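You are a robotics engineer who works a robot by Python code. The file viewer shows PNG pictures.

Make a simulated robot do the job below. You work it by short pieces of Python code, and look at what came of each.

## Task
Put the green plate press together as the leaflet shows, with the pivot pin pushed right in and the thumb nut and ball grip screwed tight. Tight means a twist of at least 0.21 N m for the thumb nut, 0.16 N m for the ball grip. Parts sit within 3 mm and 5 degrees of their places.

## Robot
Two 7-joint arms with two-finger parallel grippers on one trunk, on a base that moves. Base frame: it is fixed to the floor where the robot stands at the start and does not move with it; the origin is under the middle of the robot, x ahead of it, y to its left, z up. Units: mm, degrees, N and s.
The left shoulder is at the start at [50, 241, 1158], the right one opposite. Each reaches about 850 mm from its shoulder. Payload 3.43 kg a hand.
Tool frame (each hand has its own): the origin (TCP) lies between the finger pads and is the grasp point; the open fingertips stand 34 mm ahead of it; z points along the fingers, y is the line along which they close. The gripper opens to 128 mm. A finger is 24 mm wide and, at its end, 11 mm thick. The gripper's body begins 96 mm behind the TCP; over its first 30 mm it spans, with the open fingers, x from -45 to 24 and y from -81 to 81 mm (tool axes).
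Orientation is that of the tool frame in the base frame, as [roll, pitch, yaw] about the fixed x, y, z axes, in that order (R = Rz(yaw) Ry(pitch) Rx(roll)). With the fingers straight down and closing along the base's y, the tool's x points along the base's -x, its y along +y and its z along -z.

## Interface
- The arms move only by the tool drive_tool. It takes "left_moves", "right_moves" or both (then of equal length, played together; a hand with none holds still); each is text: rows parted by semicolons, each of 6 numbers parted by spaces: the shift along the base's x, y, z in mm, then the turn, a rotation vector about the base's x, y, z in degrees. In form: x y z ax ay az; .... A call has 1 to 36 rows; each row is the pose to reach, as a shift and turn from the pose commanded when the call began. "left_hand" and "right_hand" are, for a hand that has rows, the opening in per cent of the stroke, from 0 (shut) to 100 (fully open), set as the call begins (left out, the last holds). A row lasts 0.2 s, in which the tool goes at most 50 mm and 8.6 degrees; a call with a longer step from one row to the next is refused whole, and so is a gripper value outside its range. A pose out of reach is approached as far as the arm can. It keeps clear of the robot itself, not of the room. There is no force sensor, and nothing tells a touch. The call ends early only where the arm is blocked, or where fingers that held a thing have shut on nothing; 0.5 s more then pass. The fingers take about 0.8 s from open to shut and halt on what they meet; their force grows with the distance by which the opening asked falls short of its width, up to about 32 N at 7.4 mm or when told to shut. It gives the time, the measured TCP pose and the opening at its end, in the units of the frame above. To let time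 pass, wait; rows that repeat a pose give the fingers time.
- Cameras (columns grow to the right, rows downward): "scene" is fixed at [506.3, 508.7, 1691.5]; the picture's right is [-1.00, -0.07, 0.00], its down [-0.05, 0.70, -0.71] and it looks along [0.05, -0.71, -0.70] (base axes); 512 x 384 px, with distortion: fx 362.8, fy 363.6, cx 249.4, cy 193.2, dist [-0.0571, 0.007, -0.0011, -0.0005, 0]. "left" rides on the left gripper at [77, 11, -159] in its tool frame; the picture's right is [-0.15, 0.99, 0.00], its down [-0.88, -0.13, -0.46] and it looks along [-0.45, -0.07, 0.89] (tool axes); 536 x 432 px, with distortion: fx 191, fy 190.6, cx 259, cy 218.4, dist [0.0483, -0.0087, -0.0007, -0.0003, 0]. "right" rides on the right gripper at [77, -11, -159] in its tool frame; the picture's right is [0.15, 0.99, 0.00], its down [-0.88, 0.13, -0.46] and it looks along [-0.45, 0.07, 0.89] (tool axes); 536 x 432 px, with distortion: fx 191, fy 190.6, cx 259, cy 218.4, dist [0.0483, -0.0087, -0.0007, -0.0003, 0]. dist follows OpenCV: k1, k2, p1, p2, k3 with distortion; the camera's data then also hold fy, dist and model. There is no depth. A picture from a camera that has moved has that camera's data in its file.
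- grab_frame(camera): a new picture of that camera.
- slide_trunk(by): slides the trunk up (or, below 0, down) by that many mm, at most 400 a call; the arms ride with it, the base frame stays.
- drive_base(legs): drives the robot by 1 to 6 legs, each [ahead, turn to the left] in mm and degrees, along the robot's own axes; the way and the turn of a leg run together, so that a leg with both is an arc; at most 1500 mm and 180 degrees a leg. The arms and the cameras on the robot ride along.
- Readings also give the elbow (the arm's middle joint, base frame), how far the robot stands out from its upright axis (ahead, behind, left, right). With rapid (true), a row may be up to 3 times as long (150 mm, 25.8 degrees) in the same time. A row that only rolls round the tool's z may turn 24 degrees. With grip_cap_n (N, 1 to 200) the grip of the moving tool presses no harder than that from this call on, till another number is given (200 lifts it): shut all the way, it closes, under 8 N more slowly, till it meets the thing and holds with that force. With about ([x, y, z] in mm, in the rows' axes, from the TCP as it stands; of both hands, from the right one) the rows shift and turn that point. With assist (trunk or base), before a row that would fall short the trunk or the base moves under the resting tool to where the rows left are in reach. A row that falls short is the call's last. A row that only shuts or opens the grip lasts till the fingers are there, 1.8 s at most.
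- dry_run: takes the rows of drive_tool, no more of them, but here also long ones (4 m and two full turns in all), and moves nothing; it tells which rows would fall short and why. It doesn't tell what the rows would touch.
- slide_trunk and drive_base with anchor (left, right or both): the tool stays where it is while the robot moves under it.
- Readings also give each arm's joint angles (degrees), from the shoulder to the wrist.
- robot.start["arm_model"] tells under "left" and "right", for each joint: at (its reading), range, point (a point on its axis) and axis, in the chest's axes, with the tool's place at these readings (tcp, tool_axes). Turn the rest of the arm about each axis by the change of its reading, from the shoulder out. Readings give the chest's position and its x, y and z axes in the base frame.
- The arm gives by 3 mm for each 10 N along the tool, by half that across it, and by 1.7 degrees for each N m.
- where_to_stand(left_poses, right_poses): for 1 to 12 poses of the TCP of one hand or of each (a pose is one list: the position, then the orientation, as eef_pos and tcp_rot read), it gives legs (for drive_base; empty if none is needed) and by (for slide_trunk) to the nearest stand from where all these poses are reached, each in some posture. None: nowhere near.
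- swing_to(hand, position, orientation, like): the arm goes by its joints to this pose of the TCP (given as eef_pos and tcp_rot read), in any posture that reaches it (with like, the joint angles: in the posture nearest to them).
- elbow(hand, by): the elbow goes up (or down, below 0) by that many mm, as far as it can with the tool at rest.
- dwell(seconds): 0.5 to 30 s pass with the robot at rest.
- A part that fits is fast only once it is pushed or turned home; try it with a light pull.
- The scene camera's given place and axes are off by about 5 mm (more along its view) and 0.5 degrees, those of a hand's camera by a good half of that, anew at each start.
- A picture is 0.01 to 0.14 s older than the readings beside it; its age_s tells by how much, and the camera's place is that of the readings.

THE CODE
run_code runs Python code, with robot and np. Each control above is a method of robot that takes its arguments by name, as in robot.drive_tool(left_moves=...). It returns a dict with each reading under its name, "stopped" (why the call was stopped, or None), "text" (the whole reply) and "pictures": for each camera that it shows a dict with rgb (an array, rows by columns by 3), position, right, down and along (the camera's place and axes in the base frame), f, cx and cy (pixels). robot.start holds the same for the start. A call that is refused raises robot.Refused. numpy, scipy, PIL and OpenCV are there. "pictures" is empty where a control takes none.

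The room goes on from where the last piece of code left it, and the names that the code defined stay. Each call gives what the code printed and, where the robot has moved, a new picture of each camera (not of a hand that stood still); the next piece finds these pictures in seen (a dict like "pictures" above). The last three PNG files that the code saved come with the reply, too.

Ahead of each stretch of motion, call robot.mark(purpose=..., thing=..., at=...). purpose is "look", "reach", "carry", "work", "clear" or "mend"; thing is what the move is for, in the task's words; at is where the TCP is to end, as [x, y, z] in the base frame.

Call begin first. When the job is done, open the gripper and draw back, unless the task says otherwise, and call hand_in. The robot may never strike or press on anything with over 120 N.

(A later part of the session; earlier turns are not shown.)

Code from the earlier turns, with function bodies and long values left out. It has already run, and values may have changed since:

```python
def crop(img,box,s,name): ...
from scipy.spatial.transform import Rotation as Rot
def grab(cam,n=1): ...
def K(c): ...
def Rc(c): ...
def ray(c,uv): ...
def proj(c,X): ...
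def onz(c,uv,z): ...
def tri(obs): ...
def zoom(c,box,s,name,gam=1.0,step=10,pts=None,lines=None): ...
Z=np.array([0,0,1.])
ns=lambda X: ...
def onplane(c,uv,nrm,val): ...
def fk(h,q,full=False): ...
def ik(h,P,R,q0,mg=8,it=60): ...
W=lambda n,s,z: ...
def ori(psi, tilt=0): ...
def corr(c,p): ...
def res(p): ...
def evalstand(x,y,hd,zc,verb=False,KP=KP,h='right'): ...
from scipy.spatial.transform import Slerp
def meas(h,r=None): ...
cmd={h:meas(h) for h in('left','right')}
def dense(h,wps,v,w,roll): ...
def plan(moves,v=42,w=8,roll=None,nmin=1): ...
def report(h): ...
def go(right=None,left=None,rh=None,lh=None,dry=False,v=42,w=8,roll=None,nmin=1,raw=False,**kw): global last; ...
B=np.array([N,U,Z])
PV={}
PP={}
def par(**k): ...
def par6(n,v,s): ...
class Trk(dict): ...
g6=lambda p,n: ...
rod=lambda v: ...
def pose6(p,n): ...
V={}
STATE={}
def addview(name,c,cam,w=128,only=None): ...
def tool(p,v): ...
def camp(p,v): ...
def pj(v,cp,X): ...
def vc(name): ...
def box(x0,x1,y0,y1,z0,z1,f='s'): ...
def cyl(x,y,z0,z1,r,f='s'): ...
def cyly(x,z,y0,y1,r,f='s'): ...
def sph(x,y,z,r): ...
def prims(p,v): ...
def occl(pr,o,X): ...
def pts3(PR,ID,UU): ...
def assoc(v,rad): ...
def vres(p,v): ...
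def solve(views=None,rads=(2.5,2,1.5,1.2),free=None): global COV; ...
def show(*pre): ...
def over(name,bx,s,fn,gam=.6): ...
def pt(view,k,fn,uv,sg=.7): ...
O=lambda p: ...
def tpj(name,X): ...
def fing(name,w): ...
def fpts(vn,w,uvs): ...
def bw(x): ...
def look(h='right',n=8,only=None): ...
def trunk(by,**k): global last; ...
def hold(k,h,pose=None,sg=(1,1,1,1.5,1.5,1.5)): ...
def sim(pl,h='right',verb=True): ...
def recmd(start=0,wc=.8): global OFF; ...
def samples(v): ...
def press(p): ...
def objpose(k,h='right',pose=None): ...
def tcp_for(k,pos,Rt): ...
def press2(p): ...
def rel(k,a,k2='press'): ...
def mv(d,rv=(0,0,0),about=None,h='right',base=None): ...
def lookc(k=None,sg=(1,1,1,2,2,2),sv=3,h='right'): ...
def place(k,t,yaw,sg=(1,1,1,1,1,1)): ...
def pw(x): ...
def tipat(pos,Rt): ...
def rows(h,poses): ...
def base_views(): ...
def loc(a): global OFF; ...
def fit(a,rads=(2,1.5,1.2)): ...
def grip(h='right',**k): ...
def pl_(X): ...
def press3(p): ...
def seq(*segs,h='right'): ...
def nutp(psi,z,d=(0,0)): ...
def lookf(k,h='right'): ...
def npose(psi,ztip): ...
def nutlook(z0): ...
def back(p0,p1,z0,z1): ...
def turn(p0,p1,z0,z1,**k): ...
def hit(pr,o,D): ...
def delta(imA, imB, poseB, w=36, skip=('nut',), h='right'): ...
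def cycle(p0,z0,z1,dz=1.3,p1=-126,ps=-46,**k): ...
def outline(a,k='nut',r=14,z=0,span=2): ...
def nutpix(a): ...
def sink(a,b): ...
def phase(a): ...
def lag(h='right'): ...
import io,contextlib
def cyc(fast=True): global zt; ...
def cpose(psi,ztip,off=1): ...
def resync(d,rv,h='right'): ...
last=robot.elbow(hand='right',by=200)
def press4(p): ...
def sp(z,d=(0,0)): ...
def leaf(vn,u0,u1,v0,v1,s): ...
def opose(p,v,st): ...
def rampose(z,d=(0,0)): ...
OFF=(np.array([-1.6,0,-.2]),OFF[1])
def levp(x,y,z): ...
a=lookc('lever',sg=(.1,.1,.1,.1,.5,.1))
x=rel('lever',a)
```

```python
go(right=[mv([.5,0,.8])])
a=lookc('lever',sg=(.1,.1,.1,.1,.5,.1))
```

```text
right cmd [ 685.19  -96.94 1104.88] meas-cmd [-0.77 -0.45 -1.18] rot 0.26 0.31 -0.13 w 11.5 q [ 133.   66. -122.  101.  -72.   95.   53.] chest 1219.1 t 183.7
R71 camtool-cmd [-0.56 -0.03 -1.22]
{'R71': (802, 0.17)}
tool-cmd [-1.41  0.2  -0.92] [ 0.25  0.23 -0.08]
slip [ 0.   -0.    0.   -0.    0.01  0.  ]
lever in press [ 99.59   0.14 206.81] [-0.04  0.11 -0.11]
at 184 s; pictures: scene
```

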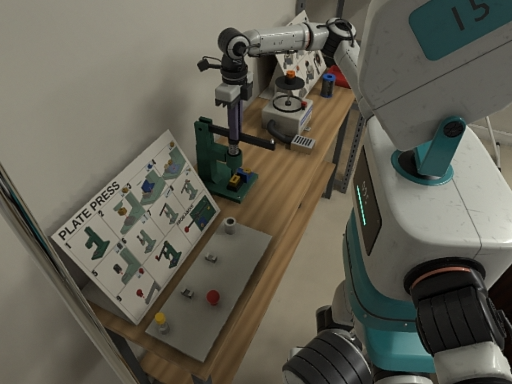

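```python
go(right=[mv([.45,0,0])])
a=lookc('lever',sg=(.1,.1,.1,.1,.5,.1));x=rel('lever',a)
if abs(x[0][0]-99.95)<.3:
    robot.mark(purpose='clear',thing='lever',at=list(mv([0,0,35])[0]))
    go(right=[cmd['right']],rh=20)
    place('lever',pw(x[0]),PV['Tpress_5'],sg=(1,.5,.3,.5,.5,.5))
    a=look();V[a]['contact']=True;sa=look('scene',12,only=['lever']);V[sa]['contact']=True;V[sa]['mask']=[(224,60,243,145)]
    solve([a,sa],free=['v'+a+'_',STATE['lever'][0]]);rel('lever',a);over(a,(220,5,335,260),4.5,'a.png');over(sa,(185,100,290,170),11,'b.png')
```

```text
right cmd [ 685.64  -96.94 1104.88] meas-cmd [-1.13 -0.41 -1.08] rot 0.26 0.21 -0.03 w 11.5 q [ 133.   66. -122.  101.  -72.   95.   53.] chest 1219.2 t 184.0
R72 camtool-cmd [-0.87  0.   -1.2 ]
{'R72': (792, 0.18)}
tool-cmd [-0.95  0.31 -0.89] [ 0.27  0.22 -0.07]
slip [ 0.   -0.    0.   -0.    0.01 -0.  ]
lever in press [100.51   0.28 206.87] [-0.03  0.11 -0.1 ]
lever in press [100.51   0.28 206.87] [-0.03  0.11 -0.1 ]
at 184 s; pictures: scene
```

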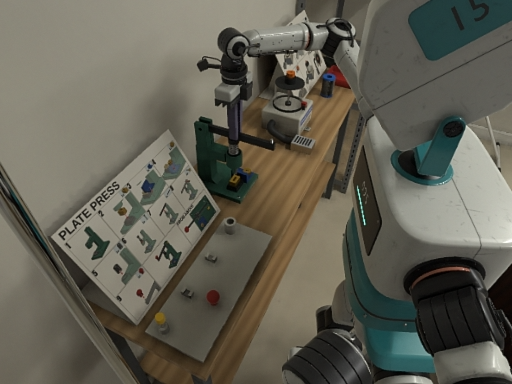

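```python
robot.mark(purpose='clear',thing='lever',at=list(mv([0,0,35])[0]))
go(right=[mv([-.3,0,0])],rh=22)
place('lever',pw(x[0]),PV['Tpress_5'],sg=(1,.5,.3,.5,.5,.5))
a=look();V[a]['contact']=True;sa=look('scene',12,only=['lever']);V[sa]['contact']=True;V[sa]['mask']=[(224,60,243,145)]
solve([a,sa],free=['v'+a+'_',STATE['lever'][0]]);rel('lever',a);over(a,(220,5,335,260),4.5,'a.png');over(sa,(185,100,290,170),11,'b.png')
print(tri([(vc('R64'),(330,46)),(vc('R58'),(290,4))]))
print(onz(vc('R64'),(330,52),853),onz(vc('R64'),(330,45),853))
```

```text
right cmd [ 685.34  -96.94 1104.88] meas-cmd [-0.52 -0.39 -0.78] rot 0.36 0.21 -0.03 w 21.7 q [ 133.   66. -122.  101.  -72.   95.   53.] chest 1219.3 t 184.8
R73 camtool-cmd [-0.25  0.06 -0.85]
{'R73': (902, 0.19), 'S74': (73, 0.08)}
lever in press [100.72   0.34 206.88] [ 0.03  0.11 -0.14]
(array([ 907.2 , -214.77,  803.29]), [array([ 4.4, -3.1]), array([-2.7,  5.1])])
[ 880.23 -198.99  853.  ] [ 889.06 -195.88  853.  ]
at 185 s; pictures: scene, right, a.png, b.png
```

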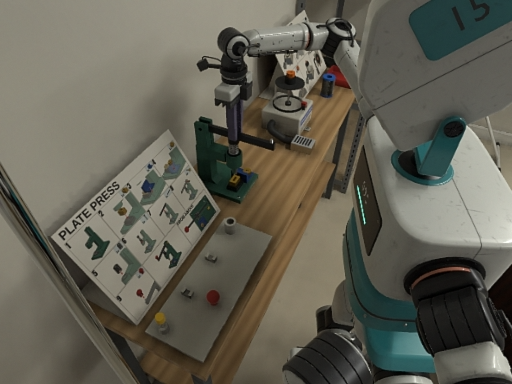

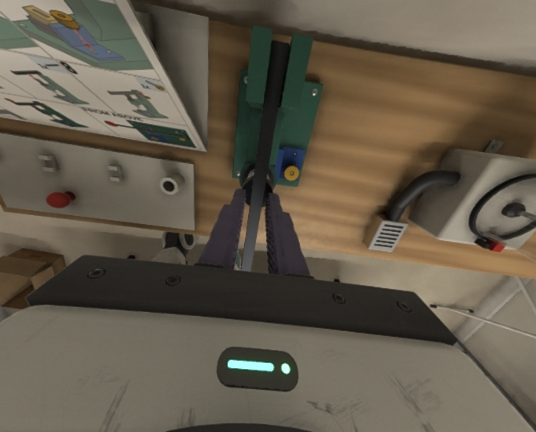

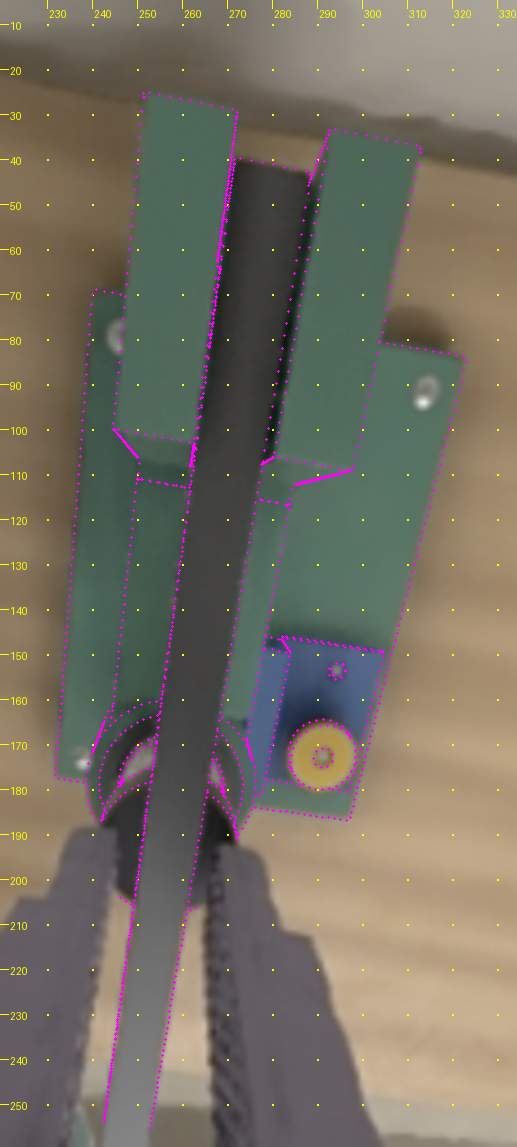

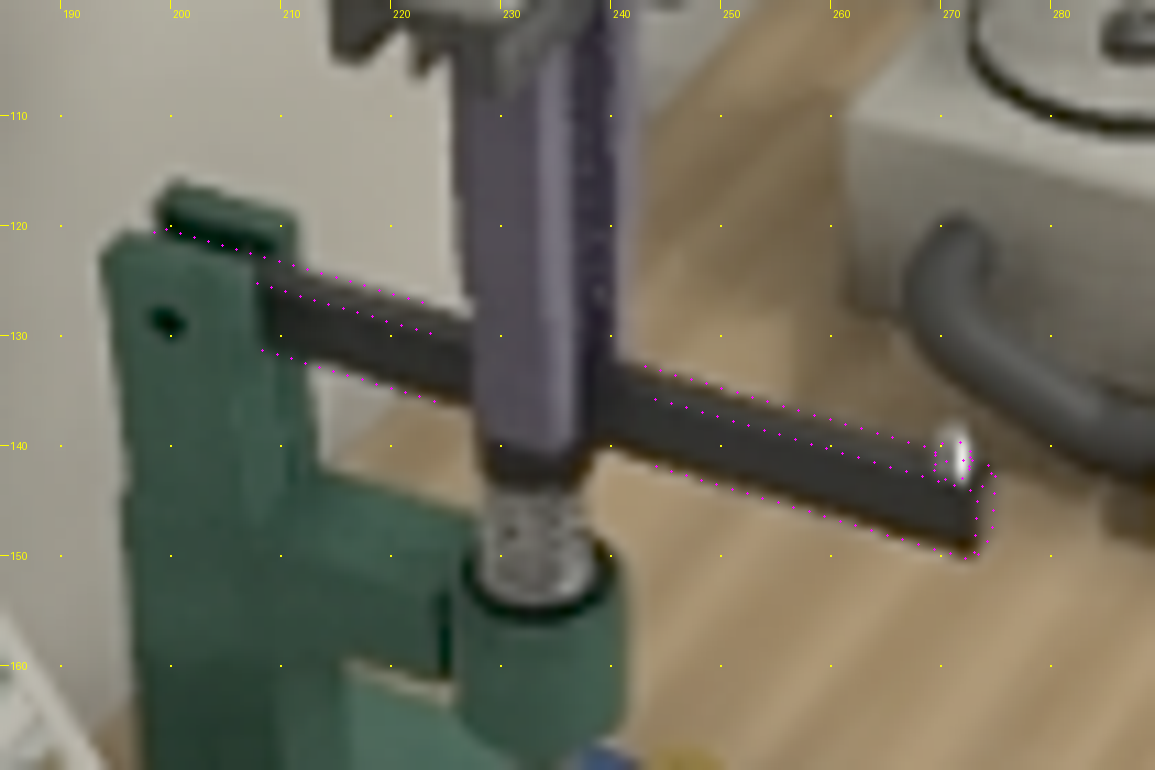

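```python
BETA=20;tpin=pose6(PV,'Tpin')[0];print(tpin,[PV['i_'+k] for k in('R','h','r','L')])
def pinori(g,b=BETA):
    Rp=pose6(PV,'Tpress')[1];g=np.radians(g);b=np.radians(b);d=Rp[:,1];h=-np.cos(g)*Rp[:,0]+np.sin(g)*Z
    z=np.cos(b)*d-np.sin(b)*h;x=np.cos(b)*h+np.sin(b)*d;return B.T@np.array([x,np.cross(z,x),z]).T
OFF=(np.array([-1.3,-.5,0]),OFF[1])
for psi,g in[(180,75),(190,60),(170,90)]:
    RP=ori(psi,BETA);RI=pinori(g)
    toPin=[mv([0,0,40]),tipat([640,100,1110],ori(80,5)),tipat(tpin+[-15,-5,50],RP)]
    toFork=[tipat(tpin+[0,0,-8],RP),tipat(tpin+[0,0,50],RP),tipat([660,100,1170],RP),tipat([740,-130,1180],Slerp([0,1],Rot.from_matrix([RP,RI]))(.6).as_matrix()),tipat(pw([100,-110,215]),RI),tipat(pw([100,-27,207]),RI)]
    _=go(right=toPin+toFork,dry=True,v=90,w=20);sim({'right':_['right'][8::2]})
```

```text
[619.2  406.19 927.6 ] [np.float64(10.951512585544407), np.float64(14.516535426183152), np.float64(4.785946353861932), np.float64(64.61831813024129)]
22 rows right hand would fall short: row 10, 11 (row 10: the arm would meet the robot's body; short by 19.0 mm and 5.0 degrees; another posture of the arm reaches the last pose; with assist the robot looks for a place from which the rows are in reach)
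[ 106.  -12. -106.   63.  -85.   84.  -70.] 0.001 elbow [ 522.   72. 1297.] d 541
[ 100.  -21. -108.   48.  -88.   80.  -89.] 0.0 elbow [ 496.  111. 1263.] d 573
[ 115.    8. -104.   86.  -84.   85.  -83.] 0.0 elbow [ 555.  -30. 1347.] d 473
[ 127.   34. -100.  102.  -78.   94.  -93.] 0.0 elbow [ 543. -176. 1378.] d 413
[ 125.   64.  -98.   95.  -66.   94. -102.] 0.0 elbow [ 502. -315. 1307.] d 441
[ 118.   76.  -99.   65.  -48.   99. -111.] 0.001 elbow [ 471. -356. 1262.] d 535
[  90.   72. -106.   31.   -9.  102. -119.] 0.0 elbow [ 497. -337. 1214.] d 599
22 rows every row is in reach
[ 107.   -7. -106.   70.  -85.   83.  -71.] 0.001 elbow [ 535.   49. 1306.] d 523
[  98.  -17. -109.   55.  -91.   74.  -95.] 0.0 elbow [ 511.   97. 1254.] d 560
[ 114.    7. -104.   86.  -86.   81.  -91.] 0.0 elbow [ 557.  -25. 1339.] d 474
[ 125.   34. -100.  104.  -79.   90. -101.] 0.001 elbow [ 547. -175. 1372.] d 409
[ 125.   65.  -97.  100.  -68.   91. -112.] 0.0 elbow [ 498. -320. 1303.] d 424
[ 119.   80.  -97.   72.  -48.   94. -123.] 0.0 elbow [ 455. -369. 1252.] d 518
[  94.   79. -110.   44.   -7.   92. -134.] 0.0 elbow [ 467. -363. 1218.] d 581
21 rows right hand would fall short: row 9, 10, 20 (row 9: the arm would meet the robot's body; short by 36.0 mm and 10.0 degrees; another posture of the arm reaches the last pose; with assist the robot looks for a place from which the rows are in reach)
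[  98.  -23. -102.   46.  -94.   88.  -80.] 0.001 elbow [ 489.  119. 1253.] d 578
[ 102.  -11. -100.   61.  -93.   90.  -77.] 0.0 elbow [ 528.   70. 1281.] d 546
[114.  18. -94.  92. -87.  98. -76.] 0.0 elbow [ 569.  -81. 1339.] d 451
[119.  46. -88. 100. -78. 103. -85.] 0.001 elbow [ 548. -231. 1331.] d 425
[113.  68. -85.  78. -62. 104. -95.] 0.0 elbow [ 502. -326. 1275.] d 500
[  98.   71.  -87.   43.  -39.  106. -102.] 0.0 elbow [ 499. -334. 1237.] d 583
[ 81.  71. -87.  46. -18.  92. -98.] 0.0 elbow [ 497. -336. 1201.] d 577
at 185 s; pictures: scene
```

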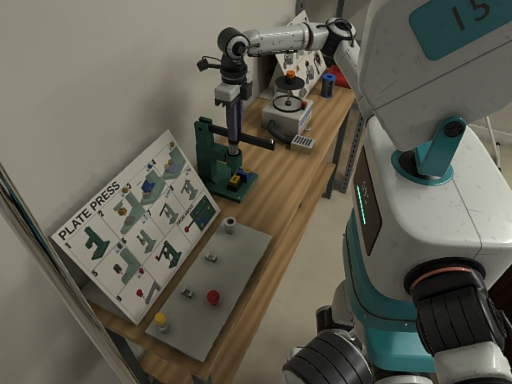

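```python
BETA=22;RP=ori(195,BETA);RI=pinori(52,BETA)
pl=seq(([mv([0,0,36])],dict(v=18)),([tipat([660,20,1120],ori(48,3)),tipat([635,160,1080],ori(100,9)),tipat(tpin+[-15,-4,45],RP)],dict(w=8.4)))
go(right=pl,raw=True,dry=True)
robot.mark(purpose='reach',thing='pivot pin',at=list(tipat(tpin+[0,0,-8],RP)[0]))
go(right=pl,raw=True,rh=42)
a=look();fit(a);show('Tpin','i_');over(a,(210,110,310,230),9,'a.png');print(ns(np.array(last['right_elbow'])))
```

```text
26 rows every row is in reach
right cmd [ 593.2   399.4  1004.13] meas-cmd [-0.82 -1.92 -0.03] rot 0.23 -0.15 0.18 w 41.7 q [ 103.  -13. -107.   66.  -93.   75.  -93.] chest 1221.0 t 190.6
R75 camtool-cmd [-0.48 -1.63  0.59]
{'R75': (434, 0.23)}
{'R59': (501, 0.17), 'R62': (612, 0.09), 'R63': (560, 0.08), 'R64': (779, 0.17), 'S65': (55, 0.09), 'R66': (781, 0.17), 'R68': (790, 0.18), 'R75': (426, 0.19)}
loc [-0.61 -1.6  -0.33] [ 0.11 -0.18  0.08]
Tpin _0=619.19(0.2) _1=406.13(0.3) _2=927.71(0.4) _3=-0.35(0.3) _4=-0.23(0.2)
i_ R=10.94(0.1) h=14.49(0.4) r=4.78(0.1) L=64.96(1.1)
[ 522.25   79.65 1278.9 ]
at 191 s; pictures: scene, right, a.png
```

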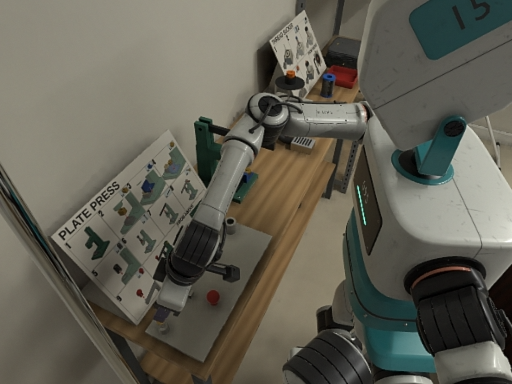

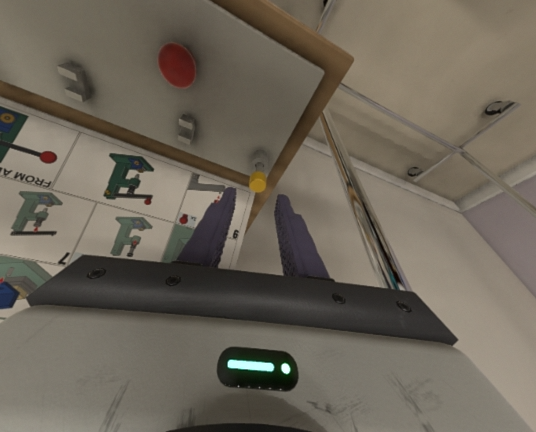

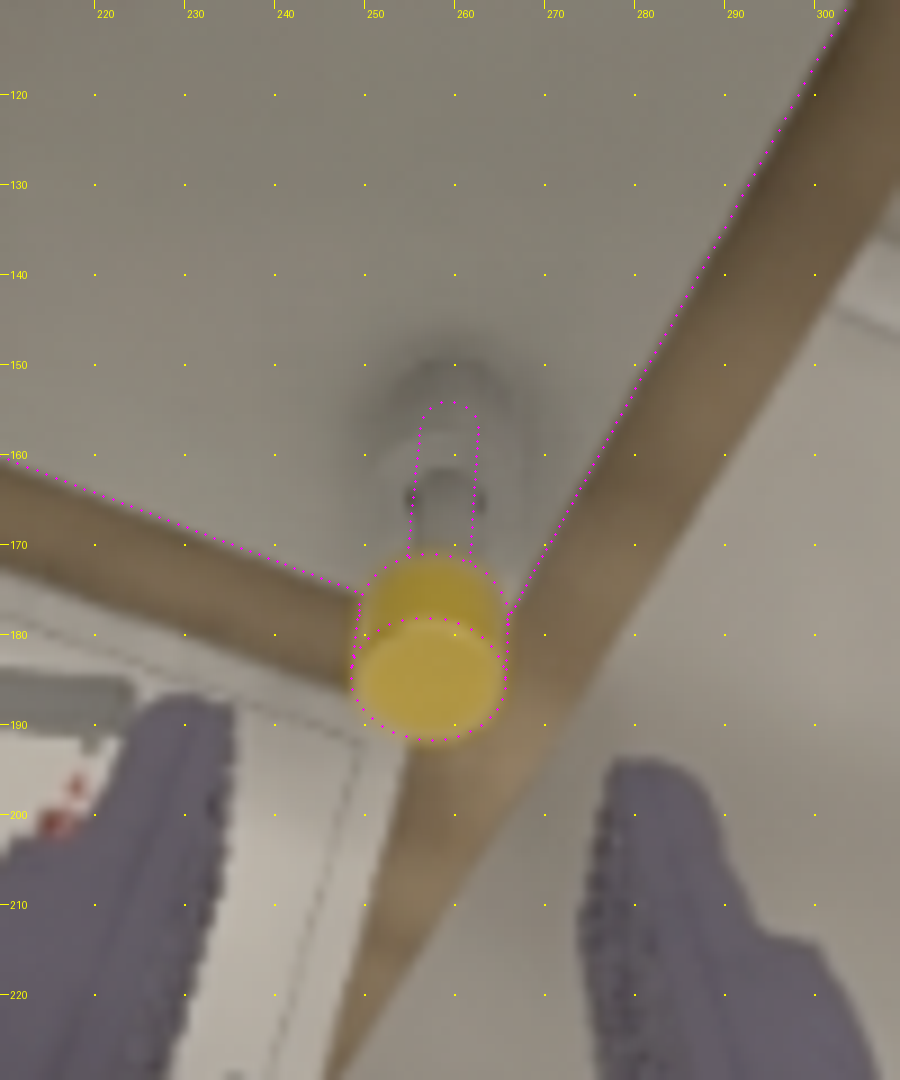

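```python
tpin=pose6(PV,'Tpin')[0];hh=np.array([np.cos(np.radians(195)),np.sin(np.radians(195)),0]);OFF=(np.array([-.7,-1.3,0]),OFF[1])
go(right=[tipat(tpin-3*hh+[0,0,-8.8],RP)],v=19,rh=36)
grip()
hold('pin','right',(cmd['right'][0]+bw(OFF[0]),RP),sg=(1.2,1.2,.7,.7,.7,.01))
a=look();fit(a);show('Hpin');over(a,(220,150,300,225),10,'a.png')
sl=Slerp([0,1],Rot.from_matrix([RP,RI]))
pl=seq(([mv([0,0,32])],dict(v=11)),([tipat([630,280,1090],sl(.1).as_matrix()),tipat([670,60,1185],sl(.3).as_matrix()),tipat([735,-130,1185],sl(.62).as_matrix()),tipat(pw([82,-103,262]),sl(.92).as_matrix()),tcp_for('pin',pw([98,-106,212]),RI)],dict(v=42,w=7)))
go(right=pl+[tcp_for('pin',pw([100,-90,207]),RI),tcp_for('pin',pw([100,-30,207]),RI)],raw=True,dry=True);sim({'right':pl[3::2]})
for p_ in pl[8:]:
    t,R=objpose('pin',pose=p_);print(pl_(t-68*R[:,2]).round())
```

```text
right cmd [610.48 404.91 950.43] meas-cmd [-0.63 -0.51 -1.83] rot 0.00 0.00 0.00 w 35.9 q [  96.  -15. -111.   60.  -96.   71.  -95.] chest 1221.0 t 191.7
right cmd [610.48 404.91 950.43] meas-cmd [-1.   -0.66 -0.53] rot 0.18 0.05 0.17 w 20.6 q [  96.  -15. -111.   60.  -96.   71.  -95.] chest 1221.0 t 192.4
R76 camtool-cmd [-1.3  -0.85  0.83]
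{'R76': (522, 0.14)}
{'R62': (613, 0.09), 'R63': (560, 0.08), 'R64': (766, 0.17), 'S65': (57, 0.1), 'R66': (775, 0.17), 'R68': (789, 0.18), 'R75': (429, 0.18), 'R76': (511, 0.13)}
loc [-0.59 -1.44 -0.29] [ 0.09 -0.16  0.06]
Hpin 75_0=9.13(0.6) 75_1=2.74(0.4) 75_2=-22.78(0.6) 75_3=-0.18(0.5) 75_4=-0.02(0.6)
27 rows every row is in reach
[ 104.   -7. -106.   71.  -92.   74.  -93.] 0.001 elbow [ 540.   54. 1288.] d 521
[ 110.    6. -102.   85.  -89.   76.  -90.] 0.001 elbow [ 561.  -15. 1325.] d 476
[115.  19. -98.  95. -84.  78. -90.] 0.001 elbow [ 567.  -88. 1347.] d 441
[118.  35. -95. 104. -80.  79. -92.] 0.0 elbow [ 563. -176. 1342.] d 408
[120.  50. -92. 107. -74.  82. -98.] 0.0 elbow [ 540. -252. 1326.] d 395
[ 121.   63.  -90.  105.  -68.   86. -105.] 0.001 elbow [ 508. -310. 1302.] d 403
[ 118.   76.  -89.   99.  -61.   86. -113.] 0.001 elbow [ 470. -354. 1267.] d 427
[ 116.   83.  -89.   86.  -54.   89. -121.] 0.0 elbow [ 445. -375. 1247.] d 472
[ 112.   86.  -91.   75.  -46.   89. -126.] 0.0 elbow [ 432. -383. 1236.] d 508
[ 107.   88.  -95.   66.  -34.   87. -130.] 0.0 elbow [ 426. -386. 1228.] d 532
[  99.   87. -102.   58.  -19.   85. -135.] 0.001 elbow [ 432. -383. 1223.] d 554
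[-61. 340. 185.]
[-56. 307. 201.]
[-50. 274. 218.]
[-45. 240. 235.]
[-39. 207. 252.]
[-32. 174. 265.]
[-21. 142. 268.]
[-10. 110. 272.]
[  3.  78. 276.]
[ 16.  45. 281.]
[ 29.  15. 285.]
[ 38.   3. 279.]
[ 47.  -9. 272.]
[ 58. -22. 267.]
[ 69. -36. 261.]
[ 82. -42. 244.]
[ 98. -38. 211.]
at 192 s; pictures: scene, right, a.png
```

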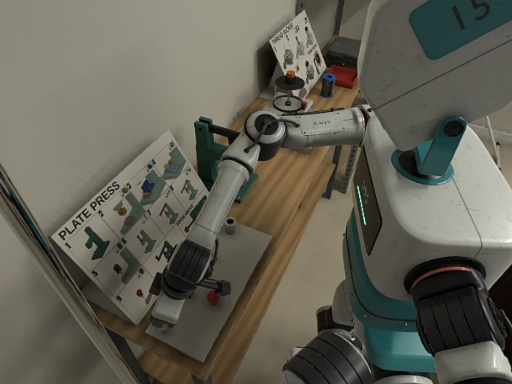

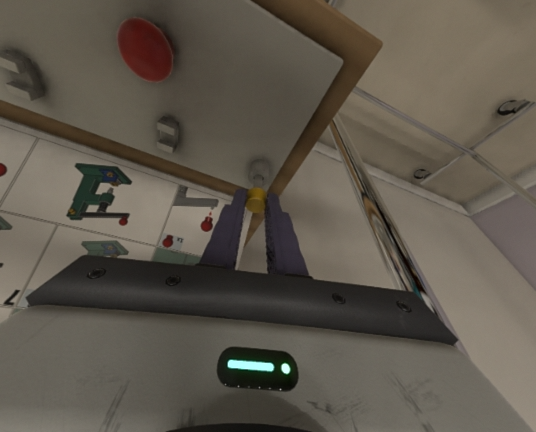

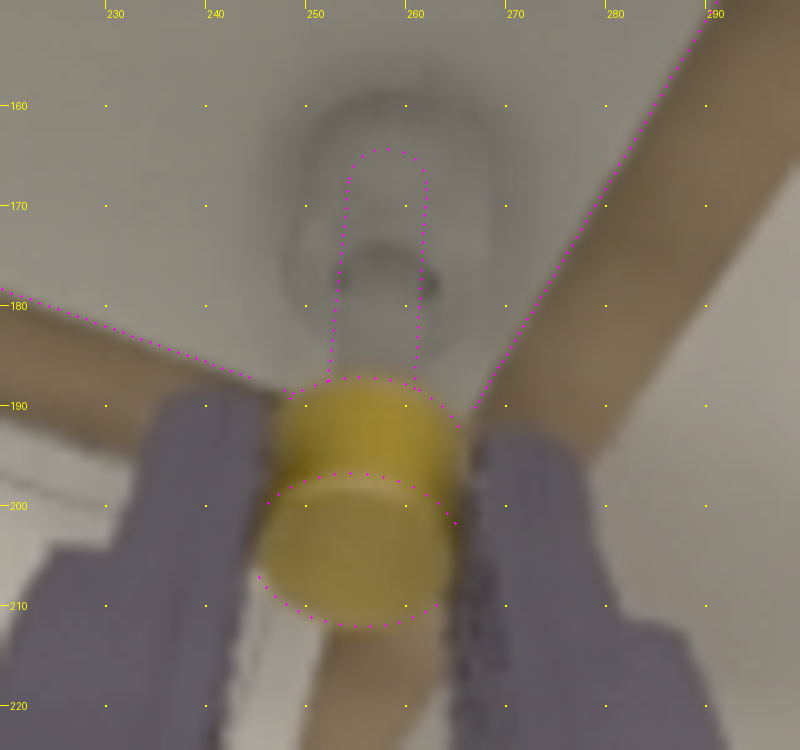

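```python
robot.mark(purpose='carry',thing='pivot pin',at=list(tcp_for('pin',pw([100,-90,207]),RI)[0]))
go(right=pl,raw=True)
st=STATE['pin'];par6('Hpinb',g6(PV,st[0]),(.5,.5,.5,1,1,.01));STATE['pin']=('Hpinb',)+st[1:]
PP['i_L']=(67,2);PV['i_L']=66
a=look();sa=look('scene',12,only=['pin']);V[sa]['link']={'right':a};V[sa]['contact']=True
fit(a);show('Hpin','i_','p_h','p_k','Plever');x=rel('pin',a);rel('lever',a);over(a,(215,120,300,225),10,'a.png');zoom(V[a]['c'],(235,130,285,190),17,'c.png',.5,step=5);over(sa,(180,70,290,170),9,'b.png')
```

```text
right cmd [ 783.98 -224.95 1088.35] meas-cmd [ 0.01 -1.44 -1.15] rot -0.41 0.23 -0.26 w 20.3 q [  87.   84. -101.   55.   -8.   82. -140.] chest 1221.1 t 198.0
R77 camtool-cmd [ 0.52 -1.69 -1.55]
{'R77': (1212, 0.16)}
{'R63': (560, 0.08), 'R64': (761, 0.17), 'S65': (57, 0.09), 'R66': (772, 0.17), 'R68': (787, 0.17), 'R75': (429, 0.19), 'R76': (512, 0.15), 'R77': (1161, 0.16)}
loc [ 0.01 -0.81 -1.5 ] [-0.27  0.23 -0.25]
Hpin 75_0=9.14(0.6) 75_1=2.74(0.4) 75_2=-22.80(0.6) 75_3=-0.12(0.5) 75_4=-0.04(0.6) b_0=9.09(0.4) b_1=2.57(0.3) b_2=-22.89(0.4) b_3=0.15(0.5) b_4=0.16(0.8)
i_ R=10.93(0.1) h=14.69(0.3) r=4.72(0.1) L=66.78(1.0)
p_h x=99.67(0.4) z=207.22(0.4) r=4.90(0.2)
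p_k 0=80.21(0.1) 1=119.63(0.1) w=19.91(0.0) i=6.63(0.0) h=223.79(0.3)
Plever 72_0=791.45(1.0) 72_1=-97.14(0.5) 72_2=1075.51(0.3) 72_3=0.01(0.5) 72_4=-0.13(0.2) 72_5=0.21(0.4)
pin in press [  98.46 -105.28  210.44] [ 78.25  51.98 -52.42]
lever in press [100.51   0.5  206.73] [ 0.01 -0.12 -0.  ]
at 198 s; pictures: scene, right, a.png, c.png, b.png
```

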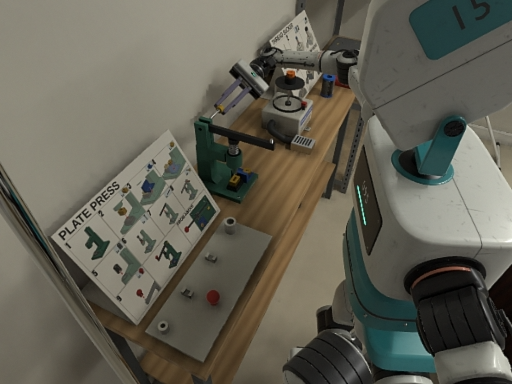

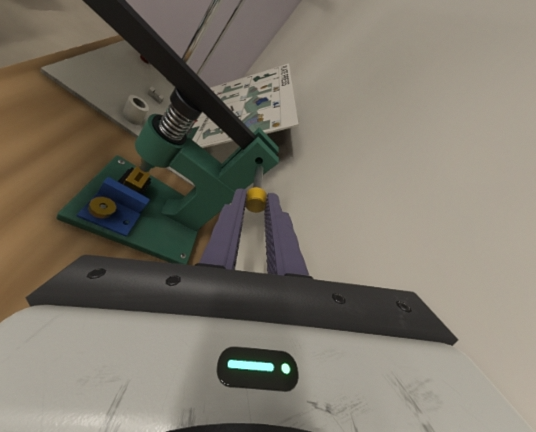

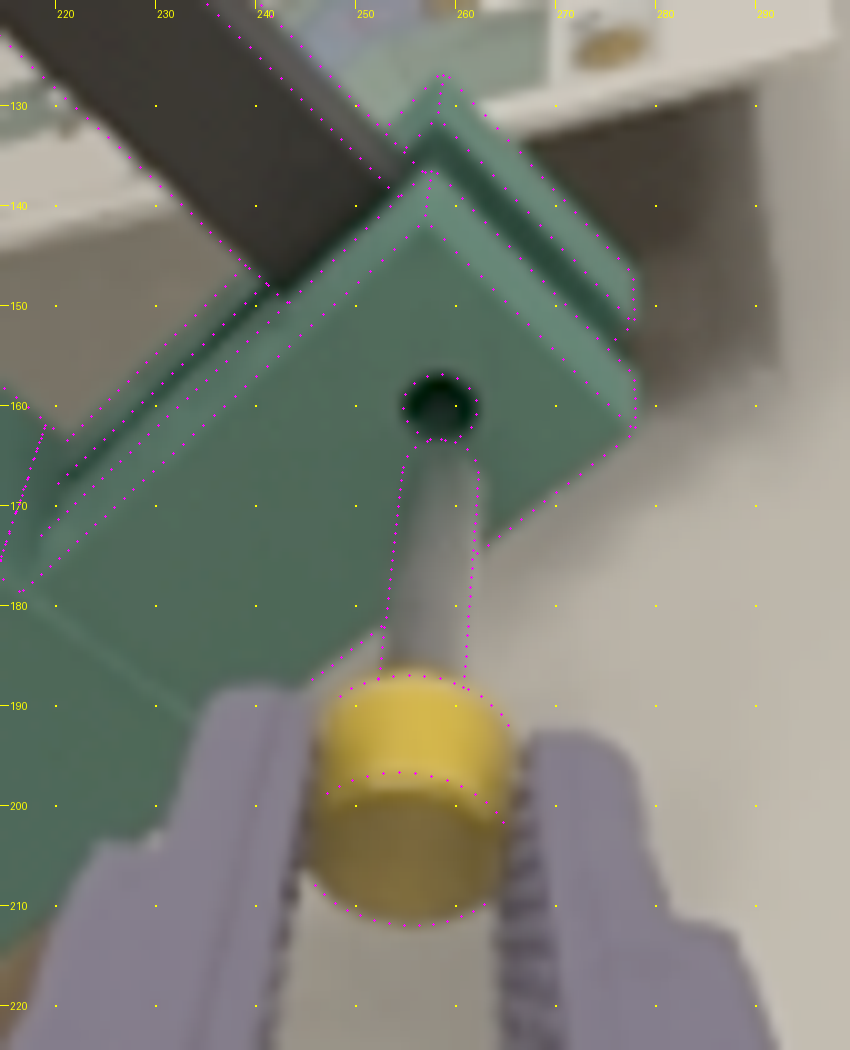

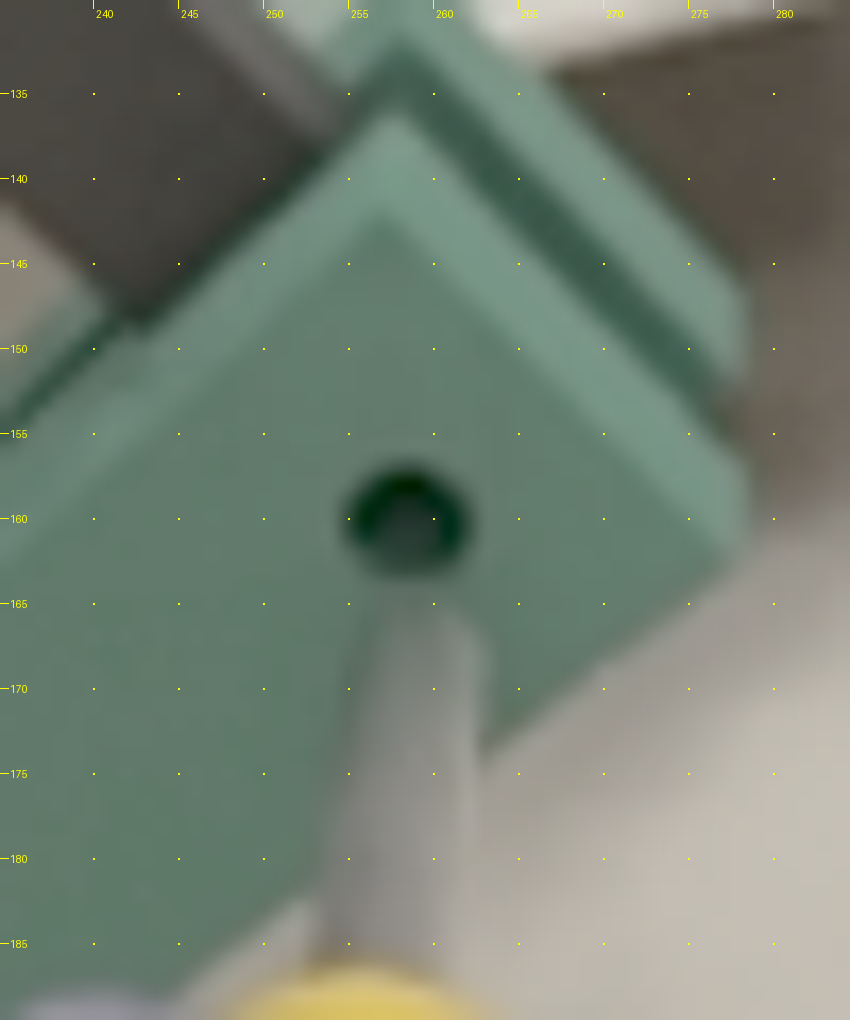

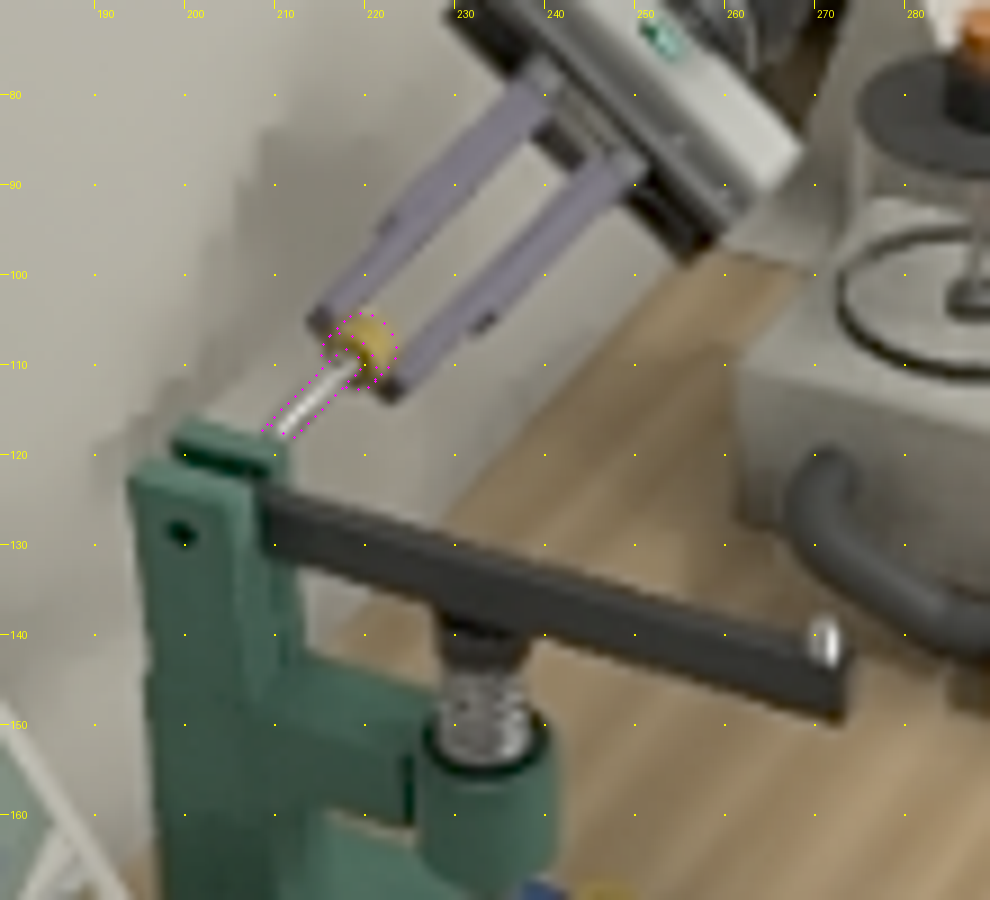

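```python
def pinp(x,y,z):
    t,R=objpose('pin');ax=-rod(OFF[1])@R[:,2];Rt=rod(bw(np.degrees(np.cross(ax,pose6(PV,'Tpress')[1][:,1]))))@cmd['right'][1]
    st=STATE['pin'];t,_=pose6(PV,st[0]);return(bw(pw([x,y,z])-OFF[0]-rod(OFF[1])@B@Rt@st[2]@t),Rt)
def pinrep(a):
    x=rel('pin',a);d=-rod(x[1])[:,2];print('dir deg',np.degrees(d[[0,2]]),'tip',x[0]+67.5*d);return x[0],x[0]+67.5*d
go(right=[pinp(99.9,-99,207.1),pinp(99.9,-90.5,207.1)],v=5)
a,x=lookf('pin');pinrep(a);over(a,(232,145,285,220),14,'a.png')
```

```text
right cmd [ 785.39 -210.22 1084.85] meas-cmd [-1.39  2.01 -1.35] rot -0.09 0.10 -0.24 w 20.3 q [  87.   85. -101.   58.   -8.   79. -140.] chest 1221.0 t 199.1
R79 camtool-cmd [ 0.3   0.46 -0.35]
{'R79': (1174, 0.18)}
loc [-0.38 -0.77 -0.77] [-0.13  0.03 -0.26]
pin in press [ 99.55 -90.43 207.91] [ 78.77  52.15 -52.04]
pin in press [ 99.55 -90.43 207.91] [ 78.77  52.15 -52.04]
dir deg [0.01 0.14] tip [ 99.56 -22.93 208.07]
at 199 s; pictures: scene, right, a.png
```

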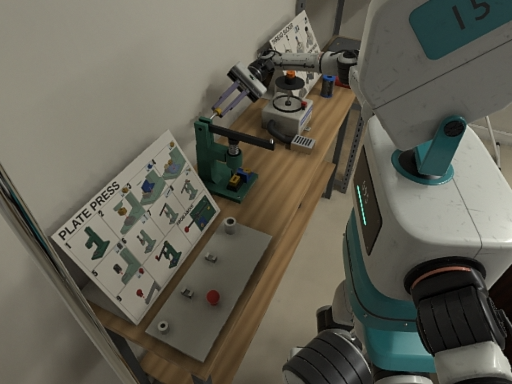

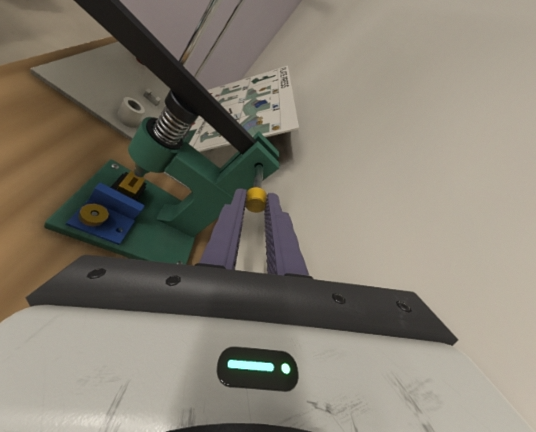

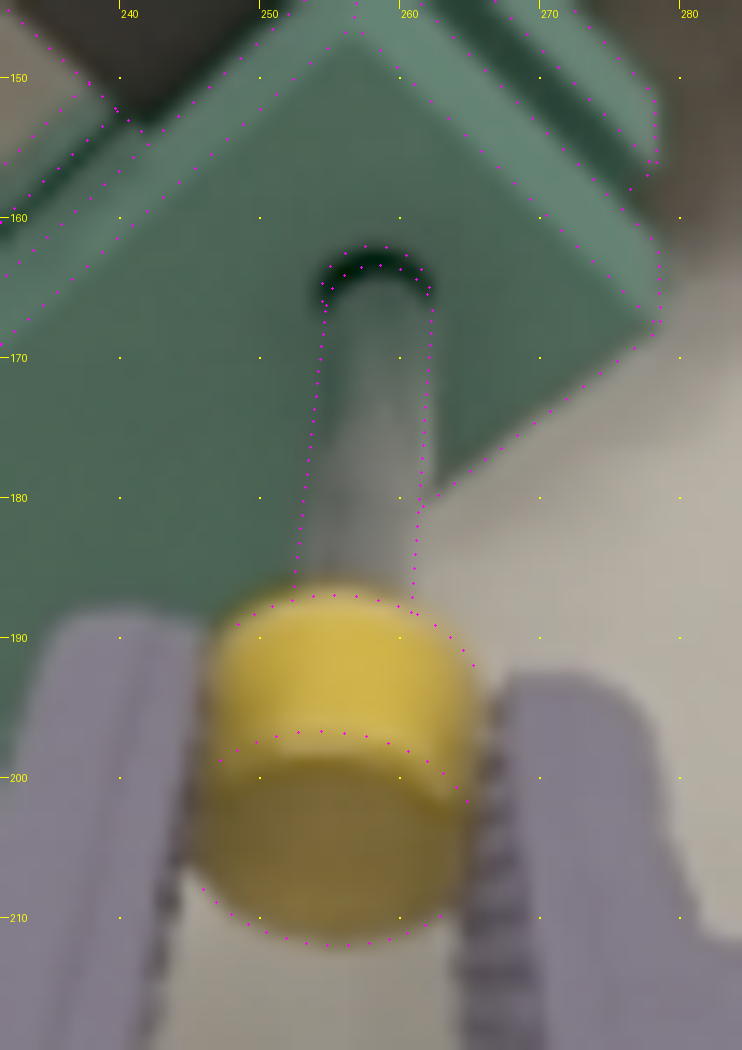

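```python
robot.mark(purpose='work',thing='pivot pin',at=list(pinp(99.9,-35,207.1)[0]))
go(right=[pinp(99.85,-89,207.05),pinp(99.85,-79,207.05)],v=3)
def lp():
    with contextlib.redirect_stdout(io.StringIO()) as f:a=lookc('pin',sg=(.3,.3,.5,.3,.3,.01))
    print('\n'.join(f.getvalue().split('\n')[2:4]));return a,pinrep(a)
a,x=lp();over(a,(232,145,285,220),12,'a.png')
```

```text
right cmd [ 785.66 -198.77 1084.05] meas-cmd [ 0.07  0.06 -0.55] rot -0.40 0.16 0.18 w 20.7 q [  87.   85. -101.   61.   -8.   77. -139.] chest 1221.0 t 200.8
tool-cmd [-0.45  0.08  0.52] [-0.31  0.08  0.01]
slip [-0.08  0.11 -0.02  0.18  0.07 -0.  ]
pin in press [ 99.35 -78.89 207.62] [ 78.52  52.18 -52.04]
dir deg [-0.13 -0.04] tip [ 99.21 -11.39 207.57]
at 201 s; pictures: scene, right, a.png
```

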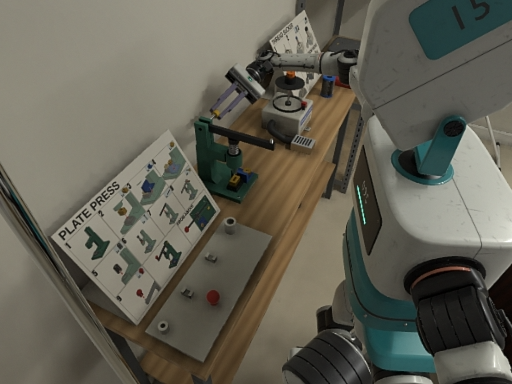

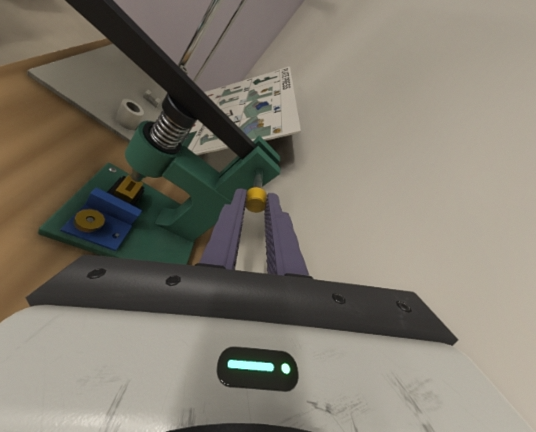

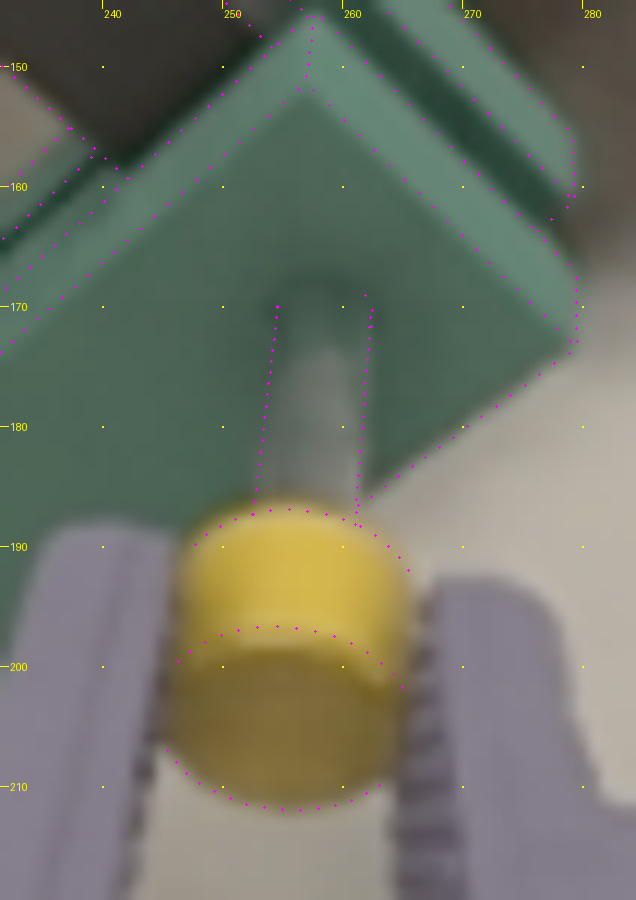

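```python
go(right=[pinp(100.3,-77,206.7),pinp(100.3,-66,206.7)],v=3)
a,x=lp()
if x[0][1]>-67.5:
    go(right=[pinp(100.1,-53,206.9)],v=3.5)
    a,x=lp()
over(a,(225,130,290,220),10,'a.png')
```

```text
right cmd [ 786.04 -185.79 1083.64] meas-cmd [ 0.08 -0.61 -1.64] rot 0.03 0.09 -0.35 w 20.7 q [  87.   85. -100.   63.   -8.   75. -138.] chest 1221.0 t 202.3
tool-cmd [-0.55 -0.6   0.5 ] [-0.02  0.11 -0.16]
slip [-0.03 -0.    0.    0.04  0.03 -0.  ]
pin in press [ 99.68 -66.58 207.26] [ 78.71  52.28 -52.04]
dir deg [-0.07  0.16] tip [ 99.6    0.92 207.45]
right cmd [ 785.82 -172.78 1083.82] meas-cmd [-0.4   0.09  0.08] rot -0.04 0.04 -0.10 w 20.7 q [  87.   85. -100.   66.   -9.   72. -138.] chest 1221.0 t 203.5
tool-cmd [-0.49 -0.41  0.74] [-0.18  0.11 -0.15]
slip [-0.   -0.06  0.02 -0.01  0.   -0.  ]
pin in press [ 99.5  -53.43 207.59] [ 78.5   52.19 -52.08]
dir deg [-0.12 -0.05] tip [ 99.36  14.07 207.53]
at 204 s; pictures: scene, right, a.png
```

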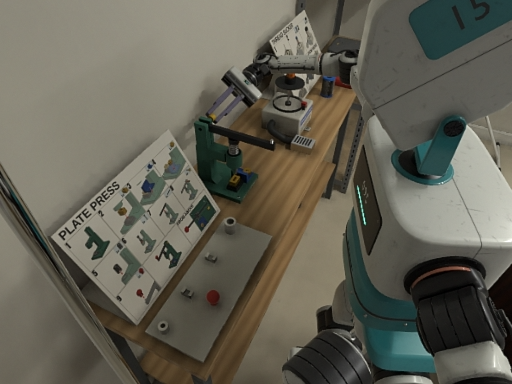

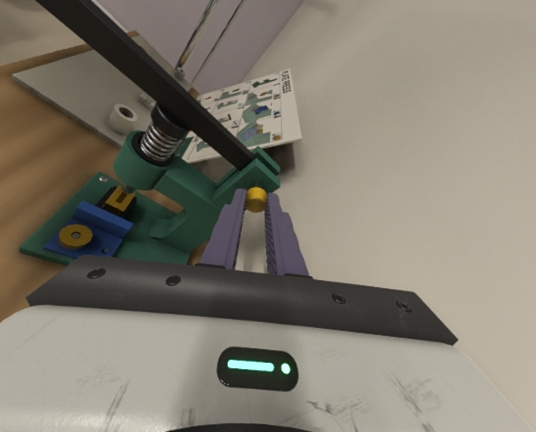

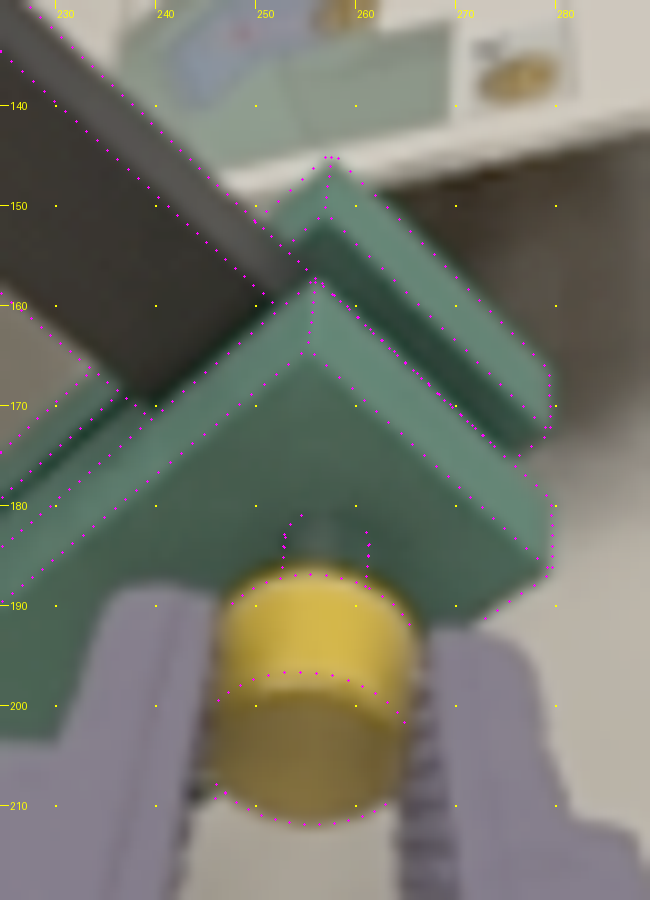

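```python
go(right=[pinp(100.1,-41,206.9)],v=4)
if lag()[0][1]>-5:go(right=[pinp(100.1,-31,206.9)],v=3)
a,x=lp();over(a,(225,140,290,230),10,'a.png');zoom(grab('scene',12),(180,95,240,150),14,'b.png',.6)
```

```text
right cmd [ 785.83 -160.76 1083.85] meas-cmd [-0.63 -0.51 -0.35] rot -0.21 0.16 0.03 w 20.7 q [  87.   86.  -99.   68.  -10.   70. -137.] chest 1221.0 t 204.6
right cmd [ 785.8  -150.76 1083.85] meas-cmd [-0.72 -5.29  0.15] rot 0.02 0.01 -0.37 w 20.7 q [  86.   86.  -99.   70.  -10.   68. -137.] chest 1220.9 t 205.6
tool-cmd [-0.62 -4.05  0.81] [-0.11  0.04 -0.15]
slip [ 0.01 -0.05  0.09 -0.    0.   -0.  ]
pin in press [ 99.38 -35.13 207.68] [ 78.59  52.17 -52.  ]
dir deg [-0.11  0.02] tip [ 99.25  32.37 207.71]
at 206 s; pictures: scene, right, a.png, b.png
```

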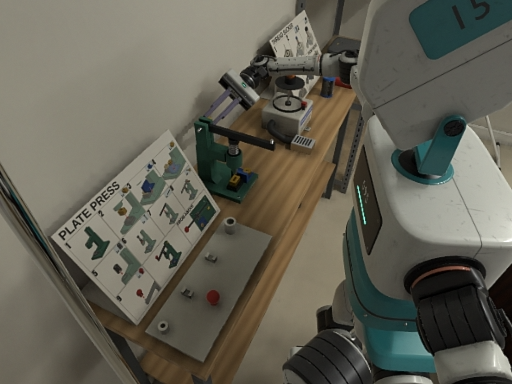

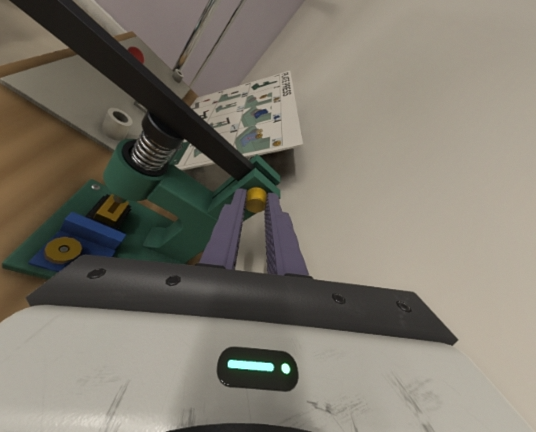

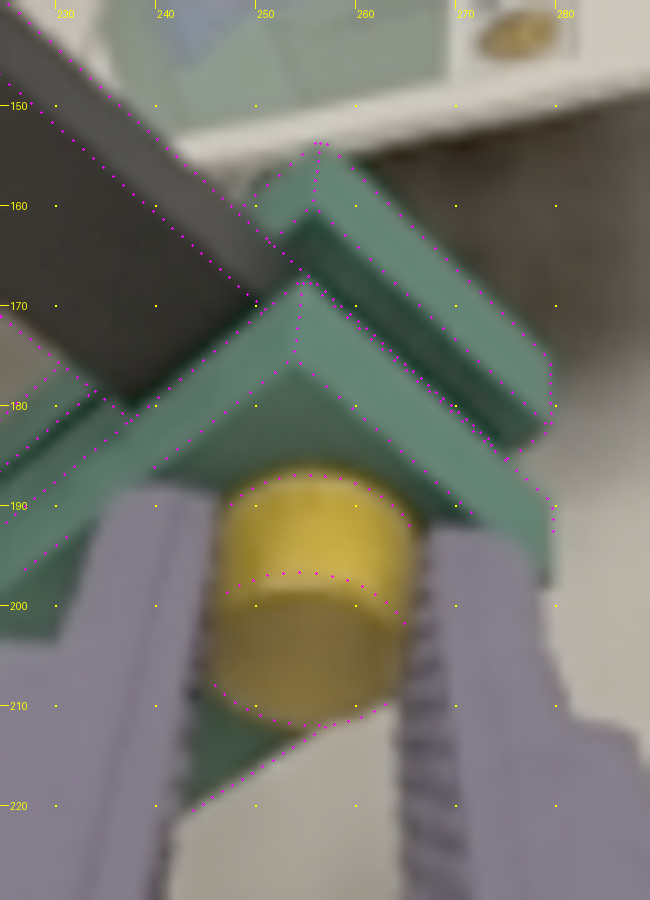

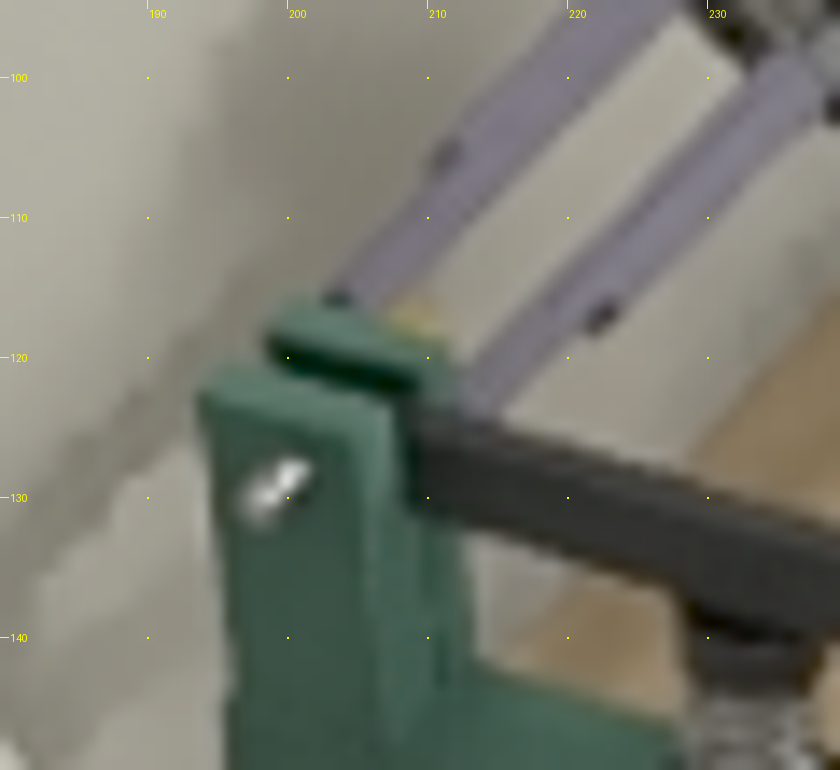

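```python
go(right=[pinp(100.1,-36.8,206.9)],v=3)
a,x=lp()
```

```text
right cmd [ 785.85 -156.47 1083.88] meas-cmd [-0.13  0.13 -0.48] rot 0.02 0.13 0.01 w 20.7 q [  86.   85.  -99.   69.  -10.   69. -137.] chest 1220.0 t 206.3
tool-cmd [-0.52  1.44  0.75] [-0.07  0.08  0.06]
slip [-0.03 -0.06  0.   -0.01  0.01 -0.  ]
pin in press [ 99.38 -35.32 207.67] [ 78.5   52.36 -51.85]
dir deg [-0.33  0.06] tip [ 99.    32.18 207.74]
at 206 s; pictures: scene
```

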